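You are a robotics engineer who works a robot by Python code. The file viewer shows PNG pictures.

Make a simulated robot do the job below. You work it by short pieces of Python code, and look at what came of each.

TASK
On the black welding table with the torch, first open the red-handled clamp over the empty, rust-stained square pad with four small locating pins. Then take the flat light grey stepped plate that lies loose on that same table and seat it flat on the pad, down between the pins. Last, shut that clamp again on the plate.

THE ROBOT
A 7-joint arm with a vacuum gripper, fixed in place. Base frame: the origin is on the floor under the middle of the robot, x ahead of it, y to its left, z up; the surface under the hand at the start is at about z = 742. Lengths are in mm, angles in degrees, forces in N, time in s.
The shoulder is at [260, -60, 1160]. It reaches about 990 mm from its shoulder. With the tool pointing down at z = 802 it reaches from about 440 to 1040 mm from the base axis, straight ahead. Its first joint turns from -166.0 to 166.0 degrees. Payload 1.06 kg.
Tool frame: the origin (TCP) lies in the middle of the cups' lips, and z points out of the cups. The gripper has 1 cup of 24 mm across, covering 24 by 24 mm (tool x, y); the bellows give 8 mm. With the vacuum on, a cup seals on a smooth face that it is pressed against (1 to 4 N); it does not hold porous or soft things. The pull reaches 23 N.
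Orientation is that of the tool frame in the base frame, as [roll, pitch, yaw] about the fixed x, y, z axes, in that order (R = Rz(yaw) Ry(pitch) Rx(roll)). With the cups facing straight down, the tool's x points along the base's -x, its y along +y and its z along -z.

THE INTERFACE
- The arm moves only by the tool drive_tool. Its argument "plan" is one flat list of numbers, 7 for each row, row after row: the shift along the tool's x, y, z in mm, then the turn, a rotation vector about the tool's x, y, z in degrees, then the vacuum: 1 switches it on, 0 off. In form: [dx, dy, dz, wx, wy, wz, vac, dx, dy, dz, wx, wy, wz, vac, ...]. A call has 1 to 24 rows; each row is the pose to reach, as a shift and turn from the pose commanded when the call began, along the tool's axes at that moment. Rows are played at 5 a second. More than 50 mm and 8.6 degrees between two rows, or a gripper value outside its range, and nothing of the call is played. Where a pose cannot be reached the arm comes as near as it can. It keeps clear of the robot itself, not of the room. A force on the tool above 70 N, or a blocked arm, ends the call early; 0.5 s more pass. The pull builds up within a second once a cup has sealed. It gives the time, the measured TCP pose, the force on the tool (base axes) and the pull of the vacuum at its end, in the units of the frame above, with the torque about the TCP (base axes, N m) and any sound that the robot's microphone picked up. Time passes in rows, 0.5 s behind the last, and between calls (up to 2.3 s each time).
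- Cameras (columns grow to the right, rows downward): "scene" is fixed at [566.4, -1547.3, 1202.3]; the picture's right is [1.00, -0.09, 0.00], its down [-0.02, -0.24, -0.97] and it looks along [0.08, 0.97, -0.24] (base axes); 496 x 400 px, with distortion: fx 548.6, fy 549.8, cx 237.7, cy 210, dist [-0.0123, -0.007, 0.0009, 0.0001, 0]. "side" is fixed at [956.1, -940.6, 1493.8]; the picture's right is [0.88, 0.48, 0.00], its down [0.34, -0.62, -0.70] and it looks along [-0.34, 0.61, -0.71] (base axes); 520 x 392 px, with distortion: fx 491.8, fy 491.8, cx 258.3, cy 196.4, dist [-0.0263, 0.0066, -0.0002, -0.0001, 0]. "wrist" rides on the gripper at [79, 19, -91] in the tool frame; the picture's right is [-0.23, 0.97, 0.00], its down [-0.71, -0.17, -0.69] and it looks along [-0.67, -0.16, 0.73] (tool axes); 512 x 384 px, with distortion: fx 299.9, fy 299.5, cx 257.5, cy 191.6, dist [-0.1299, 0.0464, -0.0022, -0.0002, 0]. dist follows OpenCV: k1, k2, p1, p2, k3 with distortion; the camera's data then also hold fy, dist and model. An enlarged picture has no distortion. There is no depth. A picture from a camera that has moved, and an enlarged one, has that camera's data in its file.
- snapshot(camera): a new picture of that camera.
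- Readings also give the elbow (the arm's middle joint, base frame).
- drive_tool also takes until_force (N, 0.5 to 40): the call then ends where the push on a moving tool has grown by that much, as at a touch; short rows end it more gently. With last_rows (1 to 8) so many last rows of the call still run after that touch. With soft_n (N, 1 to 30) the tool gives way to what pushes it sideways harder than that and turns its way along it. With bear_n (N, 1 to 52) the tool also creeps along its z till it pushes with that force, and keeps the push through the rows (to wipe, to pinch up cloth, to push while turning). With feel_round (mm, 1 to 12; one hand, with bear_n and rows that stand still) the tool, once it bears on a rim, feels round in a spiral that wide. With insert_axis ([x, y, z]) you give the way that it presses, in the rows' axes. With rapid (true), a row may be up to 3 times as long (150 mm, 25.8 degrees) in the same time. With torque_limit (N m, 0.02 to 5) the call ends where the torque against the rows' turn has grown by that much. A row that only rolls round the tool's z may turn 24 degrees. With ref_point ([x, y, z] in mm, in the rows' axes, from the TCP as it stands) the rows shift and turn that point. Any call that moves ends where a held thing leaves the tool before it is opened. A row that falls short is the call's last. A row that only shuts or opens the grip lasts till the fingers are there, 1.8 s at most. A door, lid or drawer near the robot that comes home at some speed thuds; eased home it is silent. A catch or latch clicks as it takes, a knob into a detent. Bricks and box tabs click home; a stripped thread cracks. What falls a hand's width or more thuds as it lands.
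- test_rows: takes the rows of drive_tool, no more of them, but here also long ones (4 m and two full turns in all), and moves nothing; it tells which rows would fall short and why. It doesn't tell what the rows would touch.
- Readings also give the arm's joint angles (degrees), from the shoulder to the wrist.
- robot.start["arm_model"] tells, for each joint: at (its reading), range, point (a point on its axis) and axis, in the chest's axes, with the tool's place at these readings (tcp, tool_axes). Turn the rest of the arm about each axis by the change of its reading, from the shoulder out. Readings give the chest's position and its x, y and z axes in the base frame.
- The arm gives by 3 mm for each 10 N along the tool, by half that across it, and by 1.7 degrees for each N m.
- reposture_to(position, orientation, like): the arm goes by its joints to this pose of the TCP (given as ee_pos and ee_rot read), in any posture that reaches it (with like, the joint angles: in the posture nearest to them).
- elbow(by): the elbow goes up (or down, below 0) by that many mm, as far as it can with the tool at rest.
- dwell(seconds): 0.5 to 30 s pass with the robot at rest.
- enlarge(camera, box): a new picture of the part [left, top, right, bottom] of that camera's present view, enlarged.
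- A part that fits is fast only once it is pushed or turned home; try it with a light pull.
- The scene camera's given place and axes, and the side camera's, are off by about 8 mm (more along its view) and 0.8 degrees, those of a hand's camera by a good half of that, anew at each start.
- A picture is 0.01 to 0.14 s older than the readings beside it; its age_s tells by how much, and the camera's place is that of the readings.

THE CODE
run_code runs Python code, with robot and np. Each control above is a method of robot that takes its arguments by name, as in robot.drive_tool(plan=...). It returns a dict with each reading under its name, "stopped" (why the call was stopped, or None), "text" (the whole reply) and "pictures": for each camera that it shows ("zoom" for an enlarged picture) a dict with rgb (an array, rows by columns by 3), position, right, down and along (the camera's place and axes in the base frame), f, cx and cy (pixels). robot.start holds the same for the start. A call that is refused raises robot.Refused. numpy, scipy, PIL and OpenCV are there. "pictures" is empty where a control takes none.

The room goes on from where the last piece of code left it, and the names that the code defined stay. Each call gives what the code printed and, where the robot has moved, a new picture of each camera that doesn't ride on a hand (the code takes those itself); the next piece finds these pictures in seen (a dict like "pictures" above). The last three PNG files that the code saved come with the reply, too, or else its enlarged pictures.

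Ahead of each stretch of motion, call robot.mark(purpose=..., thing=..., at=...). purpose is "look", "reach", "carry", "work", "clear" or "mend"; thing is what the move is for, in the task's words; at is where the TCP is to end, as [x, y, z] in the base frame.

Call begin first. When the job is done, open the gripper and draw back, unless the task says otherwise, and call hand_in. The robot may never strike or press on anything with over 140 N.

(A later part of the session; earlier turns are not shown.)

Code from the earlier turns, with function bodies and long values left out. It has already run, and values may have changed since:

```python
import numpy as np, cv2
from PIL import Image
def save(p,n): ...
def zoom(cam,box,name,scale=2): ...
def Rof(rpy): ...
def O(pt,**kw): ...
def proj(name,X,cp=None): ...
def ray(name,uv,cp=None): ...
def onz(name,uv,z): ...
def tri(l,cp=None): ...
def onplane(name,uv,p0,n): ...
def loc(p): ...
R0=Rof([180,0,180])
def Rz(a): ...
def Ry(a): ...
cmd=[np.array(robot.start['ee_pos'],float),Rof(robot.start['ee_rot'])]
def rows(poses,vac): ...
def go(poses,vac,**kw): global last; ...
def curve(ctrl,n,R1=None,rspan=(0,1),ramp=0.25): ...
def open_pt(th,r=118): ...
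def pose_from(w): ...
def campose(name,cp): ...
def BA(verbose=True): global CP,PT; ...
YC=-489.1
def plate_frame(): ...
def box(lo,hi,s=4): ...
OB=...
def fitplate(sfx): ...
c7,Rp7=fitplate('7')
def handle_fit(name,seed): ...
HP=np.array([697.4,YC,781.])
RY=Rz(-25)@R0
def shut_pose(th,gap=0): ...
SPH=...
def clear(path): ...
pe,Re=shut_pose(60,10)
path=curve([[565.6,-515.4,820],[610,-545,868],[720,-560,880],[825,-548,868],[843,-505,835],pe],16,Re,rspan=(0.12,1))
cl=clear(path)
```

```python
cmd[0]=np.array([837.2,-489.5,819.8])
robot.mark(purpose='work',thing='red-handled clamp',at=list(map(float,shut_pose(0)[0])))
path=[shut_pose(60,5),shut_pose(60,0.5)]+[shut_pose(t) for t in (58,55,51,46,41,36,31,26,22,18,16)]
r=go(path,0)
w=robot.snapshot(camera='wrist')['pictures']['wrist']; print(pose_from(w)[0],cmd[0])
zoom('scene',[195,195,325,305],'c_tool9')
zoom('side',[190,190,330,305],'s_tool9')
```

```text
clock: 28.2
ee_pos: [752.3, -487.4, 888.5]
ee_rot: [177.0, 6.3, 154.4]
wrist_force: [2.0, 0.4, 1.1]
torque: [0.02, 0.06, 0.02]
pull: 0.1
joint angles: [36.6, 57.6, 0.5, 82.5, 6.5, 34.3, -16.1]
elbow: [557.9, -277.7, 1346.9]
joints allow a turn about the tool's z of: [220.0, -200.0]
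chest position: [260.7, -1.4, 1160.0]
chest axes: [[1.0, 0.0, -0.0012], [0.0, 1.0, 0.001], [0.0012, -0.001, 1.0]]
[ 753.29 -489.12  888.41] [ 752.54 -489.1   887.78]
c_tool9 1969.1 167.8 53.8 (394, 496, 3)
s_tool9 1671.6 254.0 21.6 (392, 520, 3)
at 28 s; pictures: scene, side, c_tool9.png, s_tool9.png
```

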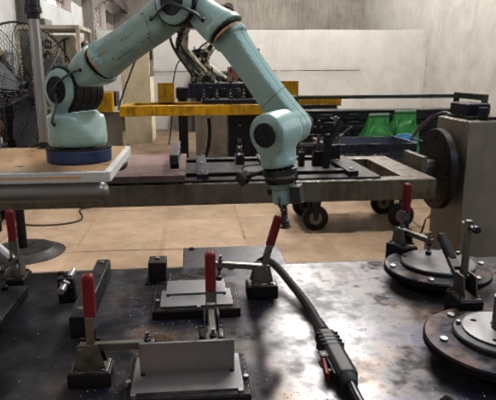

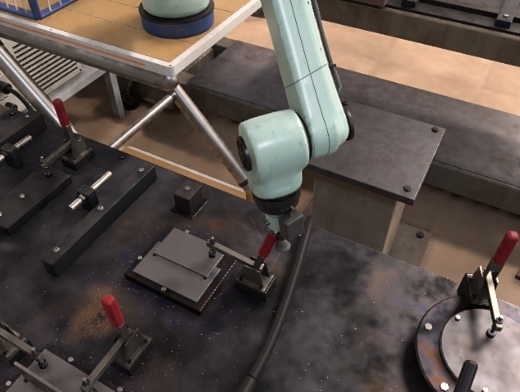

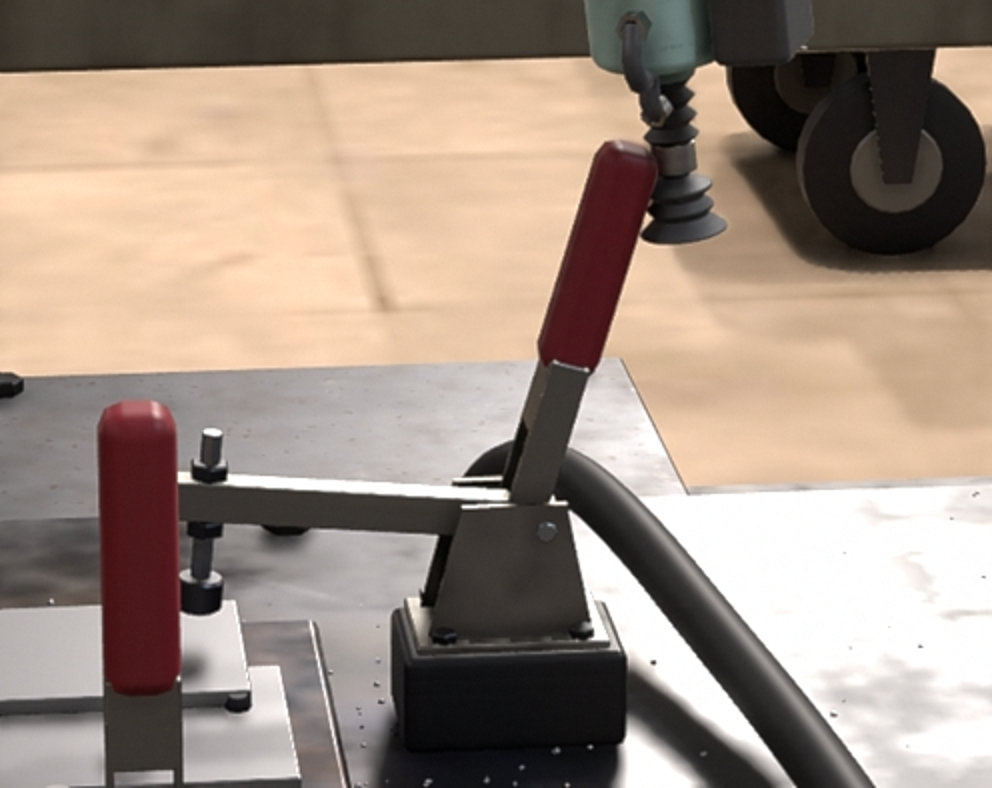

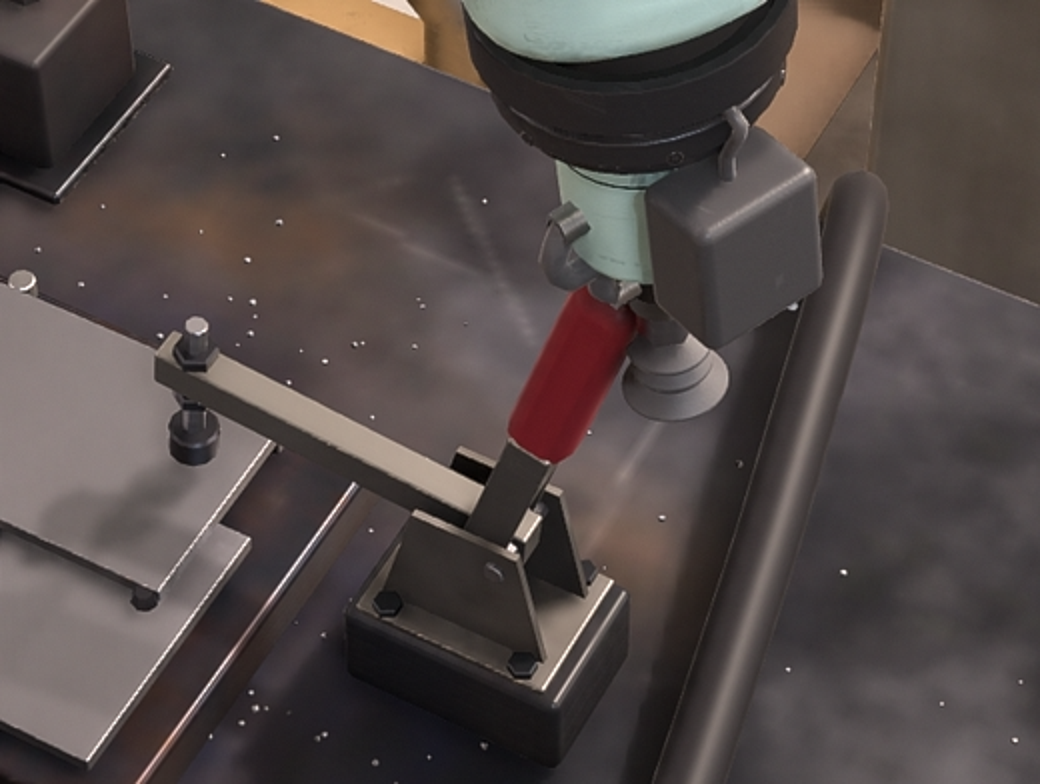

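```python
handle_fit('c_tool9',(600,260))
r=go([shut_pose(t) for t in (14,12,10,8,6,4,2,0.5,-1)],0,until_force=35)
w=robot.snapshot(camera='wrist')['pictures']['wrist']; print(pose_from(w)[0],cmd[0])
zoom('scene',[195,205,315,305],'c_tool10')
zoom('side',[195,210,305,305],'s_tool10')
handle_fit('c_tool10',(535,230));
```

```text
c_tool9 ((728.2207641601562, 880.678466796875), (66.5330810546875, 18.725522994995117), 72.8186264038086) xmax [744.87 905.54] zmax [731.01 914.48]
clock: 30.5
ee_pos: [716.8, -488.5, 895.0]
ee_rot: [176.6, 7.3, 154.5]
wrist_force: [7.2, -0.4, 3.2]
torque: [0.05, 0.19, -0.02]
pull: 0.0
joint angles: [39.5, 54.1, 1.3, 89.3, 7.7, 30.5, -19.9]
elbow: [535.4, -288.2, 1370.2]
joints allow a turn about the tool's z of: [230.0, -210.0]
chest position: [260.8, -1.4, 1159.9]
chest axes: [[1.0, 0.0, -0.0013], [0.0, 1.0, 0.0011], [0.0013, -0.0011, 1.0]]
[ 717.48 -488.69  894.83] [ 714.01 -489.1   894.06]
c_tool10 2166.1 179.5 19.8 (394, 496, 3)
s_tool10 2022.9 294.0 -56.1 (392, 520, 3)
c_tool10 ((697.855712890625, 885.239013671875), (17.329673767089844, 68.26449584960938), 0.3893352746963501) xmax [706.68 854.96] zmax [691.16 919.33]
at 30 s; pictures: scene, side, c_tool10.png, s_tool10.png
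```

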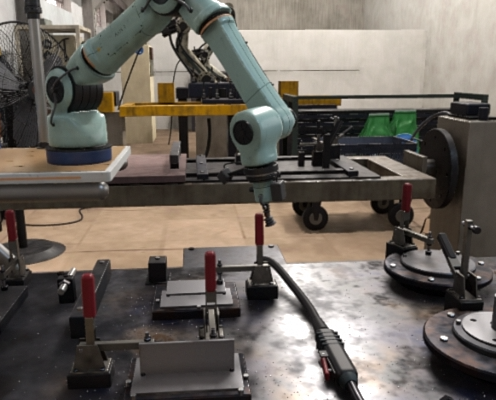

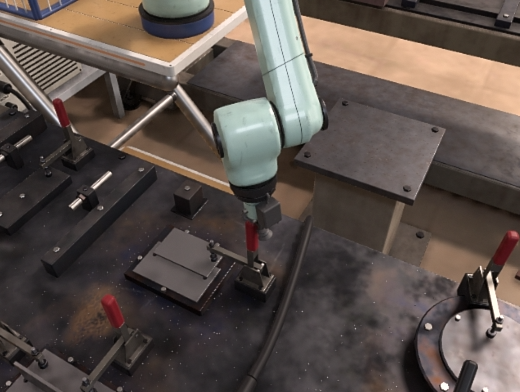

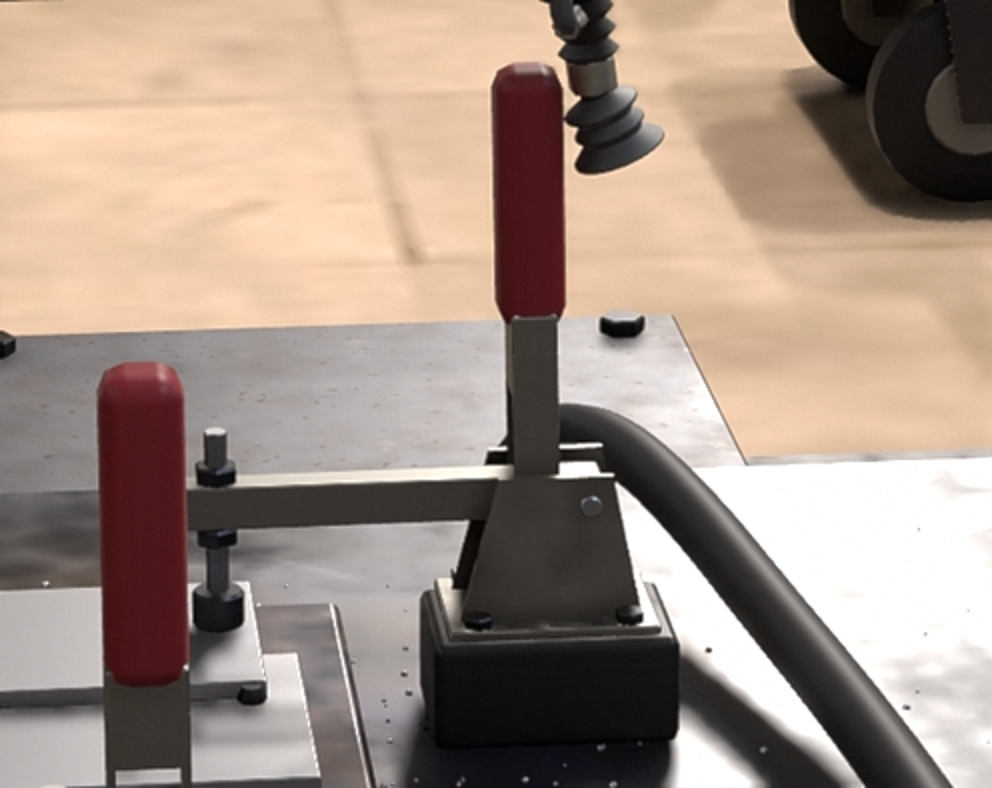

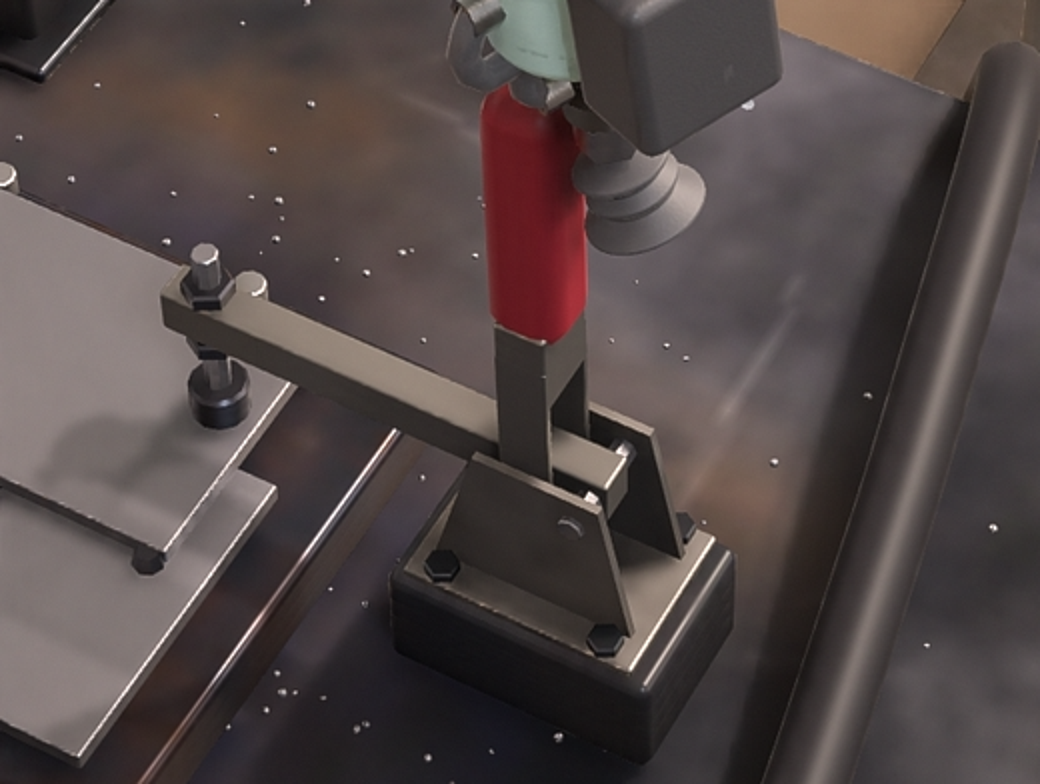

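```python
robot.mark(purpose='clear',thing='red-handled clamp',at=[760,-470,1030])
r=go(curve([[748,YC,900],[760,-482,960],[760,-470,1030]],8,RY,rspan=(0.15,1)),0)
zoom('scene',[145,205,315,335],'c_end')
zoom('side',[118,205,300,320],'s_end')
zoom('scene',[195,205,315,305],'c_end2')
handle_fit('c_end2',(530,200));
```

```text
clock: 32.4
ee_pos: [760.8, -469.3, 1030.9]
ee_rot: [-180.0, -0.1, 154.6]
wrist_force: [-0.2, 0.0, -0.4]
torque: [0.02, 0.01, -0.01]
pull: 0.0
joint angles: [31.4, 46.2, -2.9, 80.6, 2.6, 53.2, -9.6]
elbow: [537.4, -232.4, 1417.0]
joints allow a turn about the tool's z of: [210.0, -200.0]
chest position: [260.7, -1.3, 1160.0]
chest axes: [[1.0, 0.0, -0.0012], [0.0, 1.0, 0.0009], [0.0012, -0.0009, 1.0]]
c_end 1599.8 270.4 22.5 (394, 496, 3)
s_end 1400.4 400.8 6.8 (392, 520, 3)
c_end2 2166.1 179.5 19.8 (394, 496, 3)
c_end2 ((697.8364868164062, 885.4859619140625), (17.338544845581055, 68.76947784423828), 0.44203436374664307) xmax [706.68 854.96] zmax [692.19 919.83]
at 32 s; pictures: scene, side, c_end.png, s_end.png, c_end2.png
```

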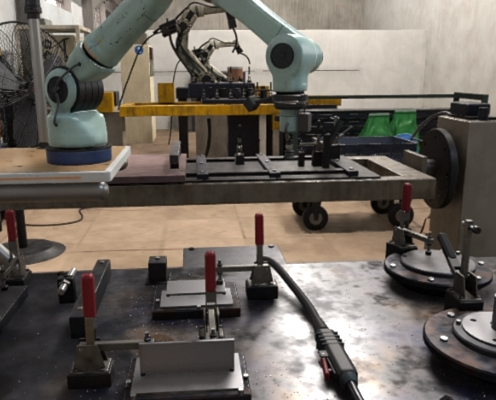

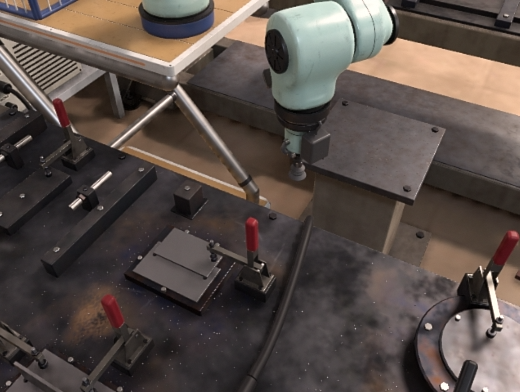

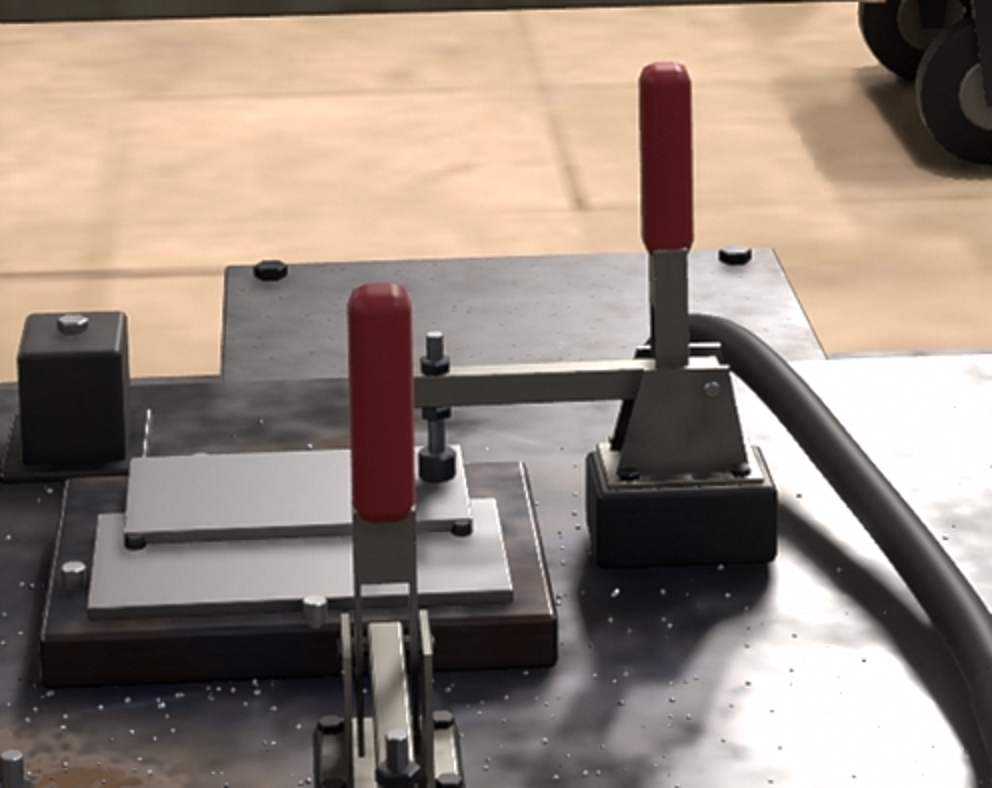

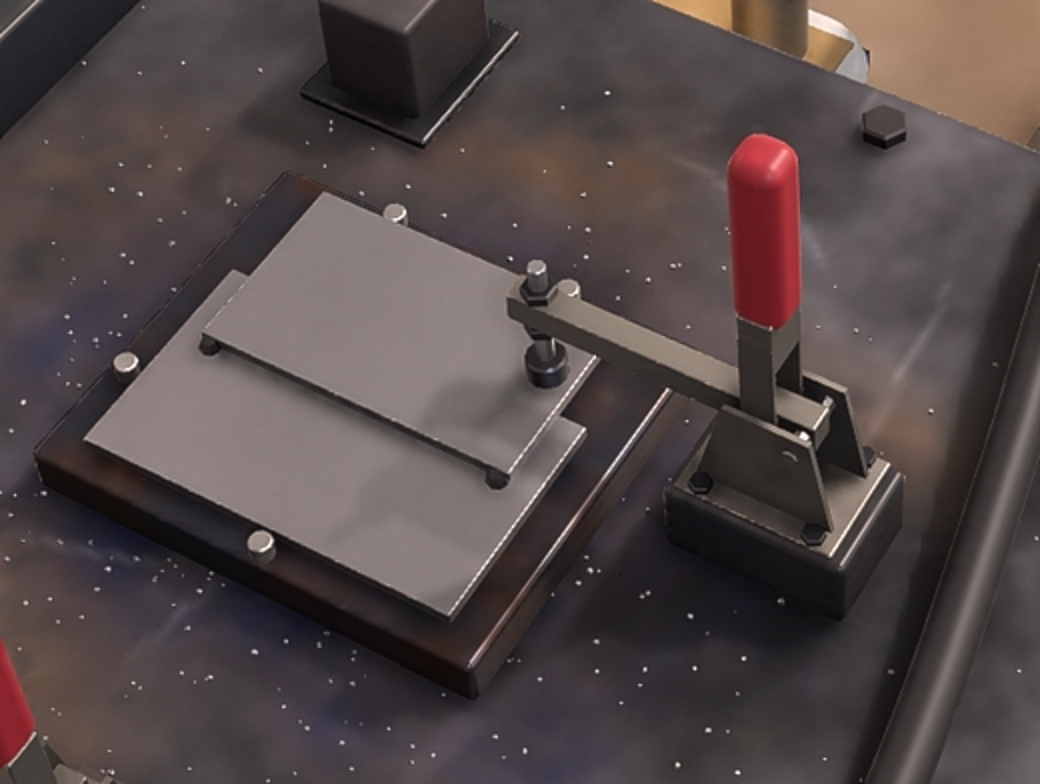

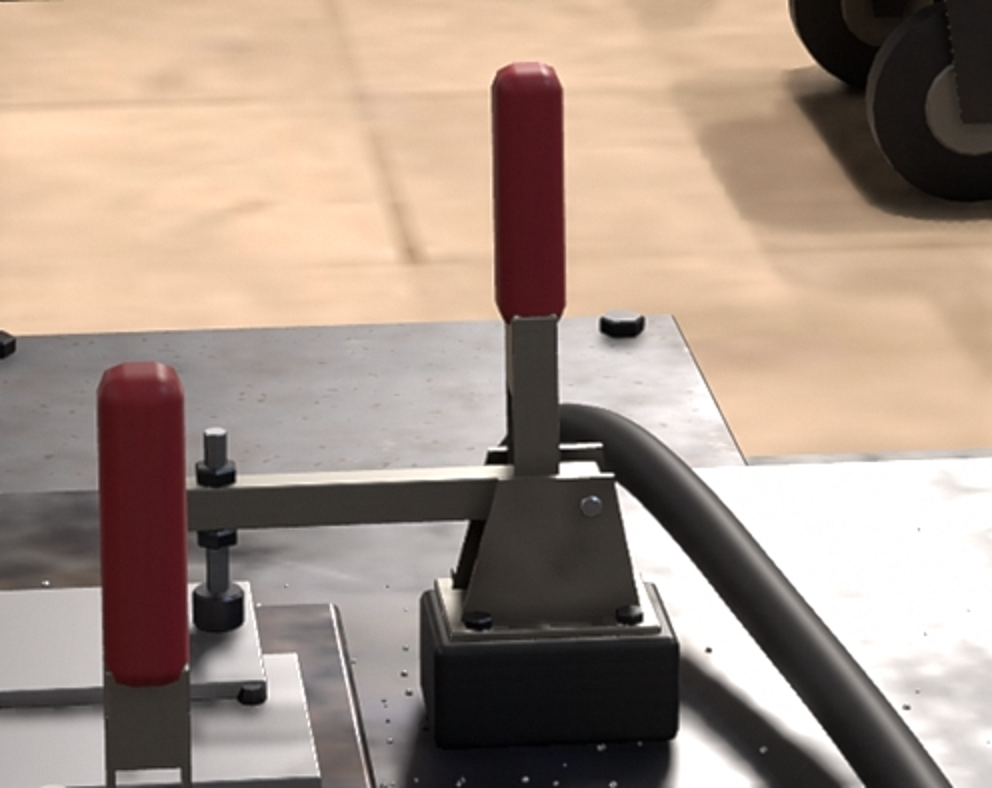

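Request:
hand_in()

```text
Handed in.
```

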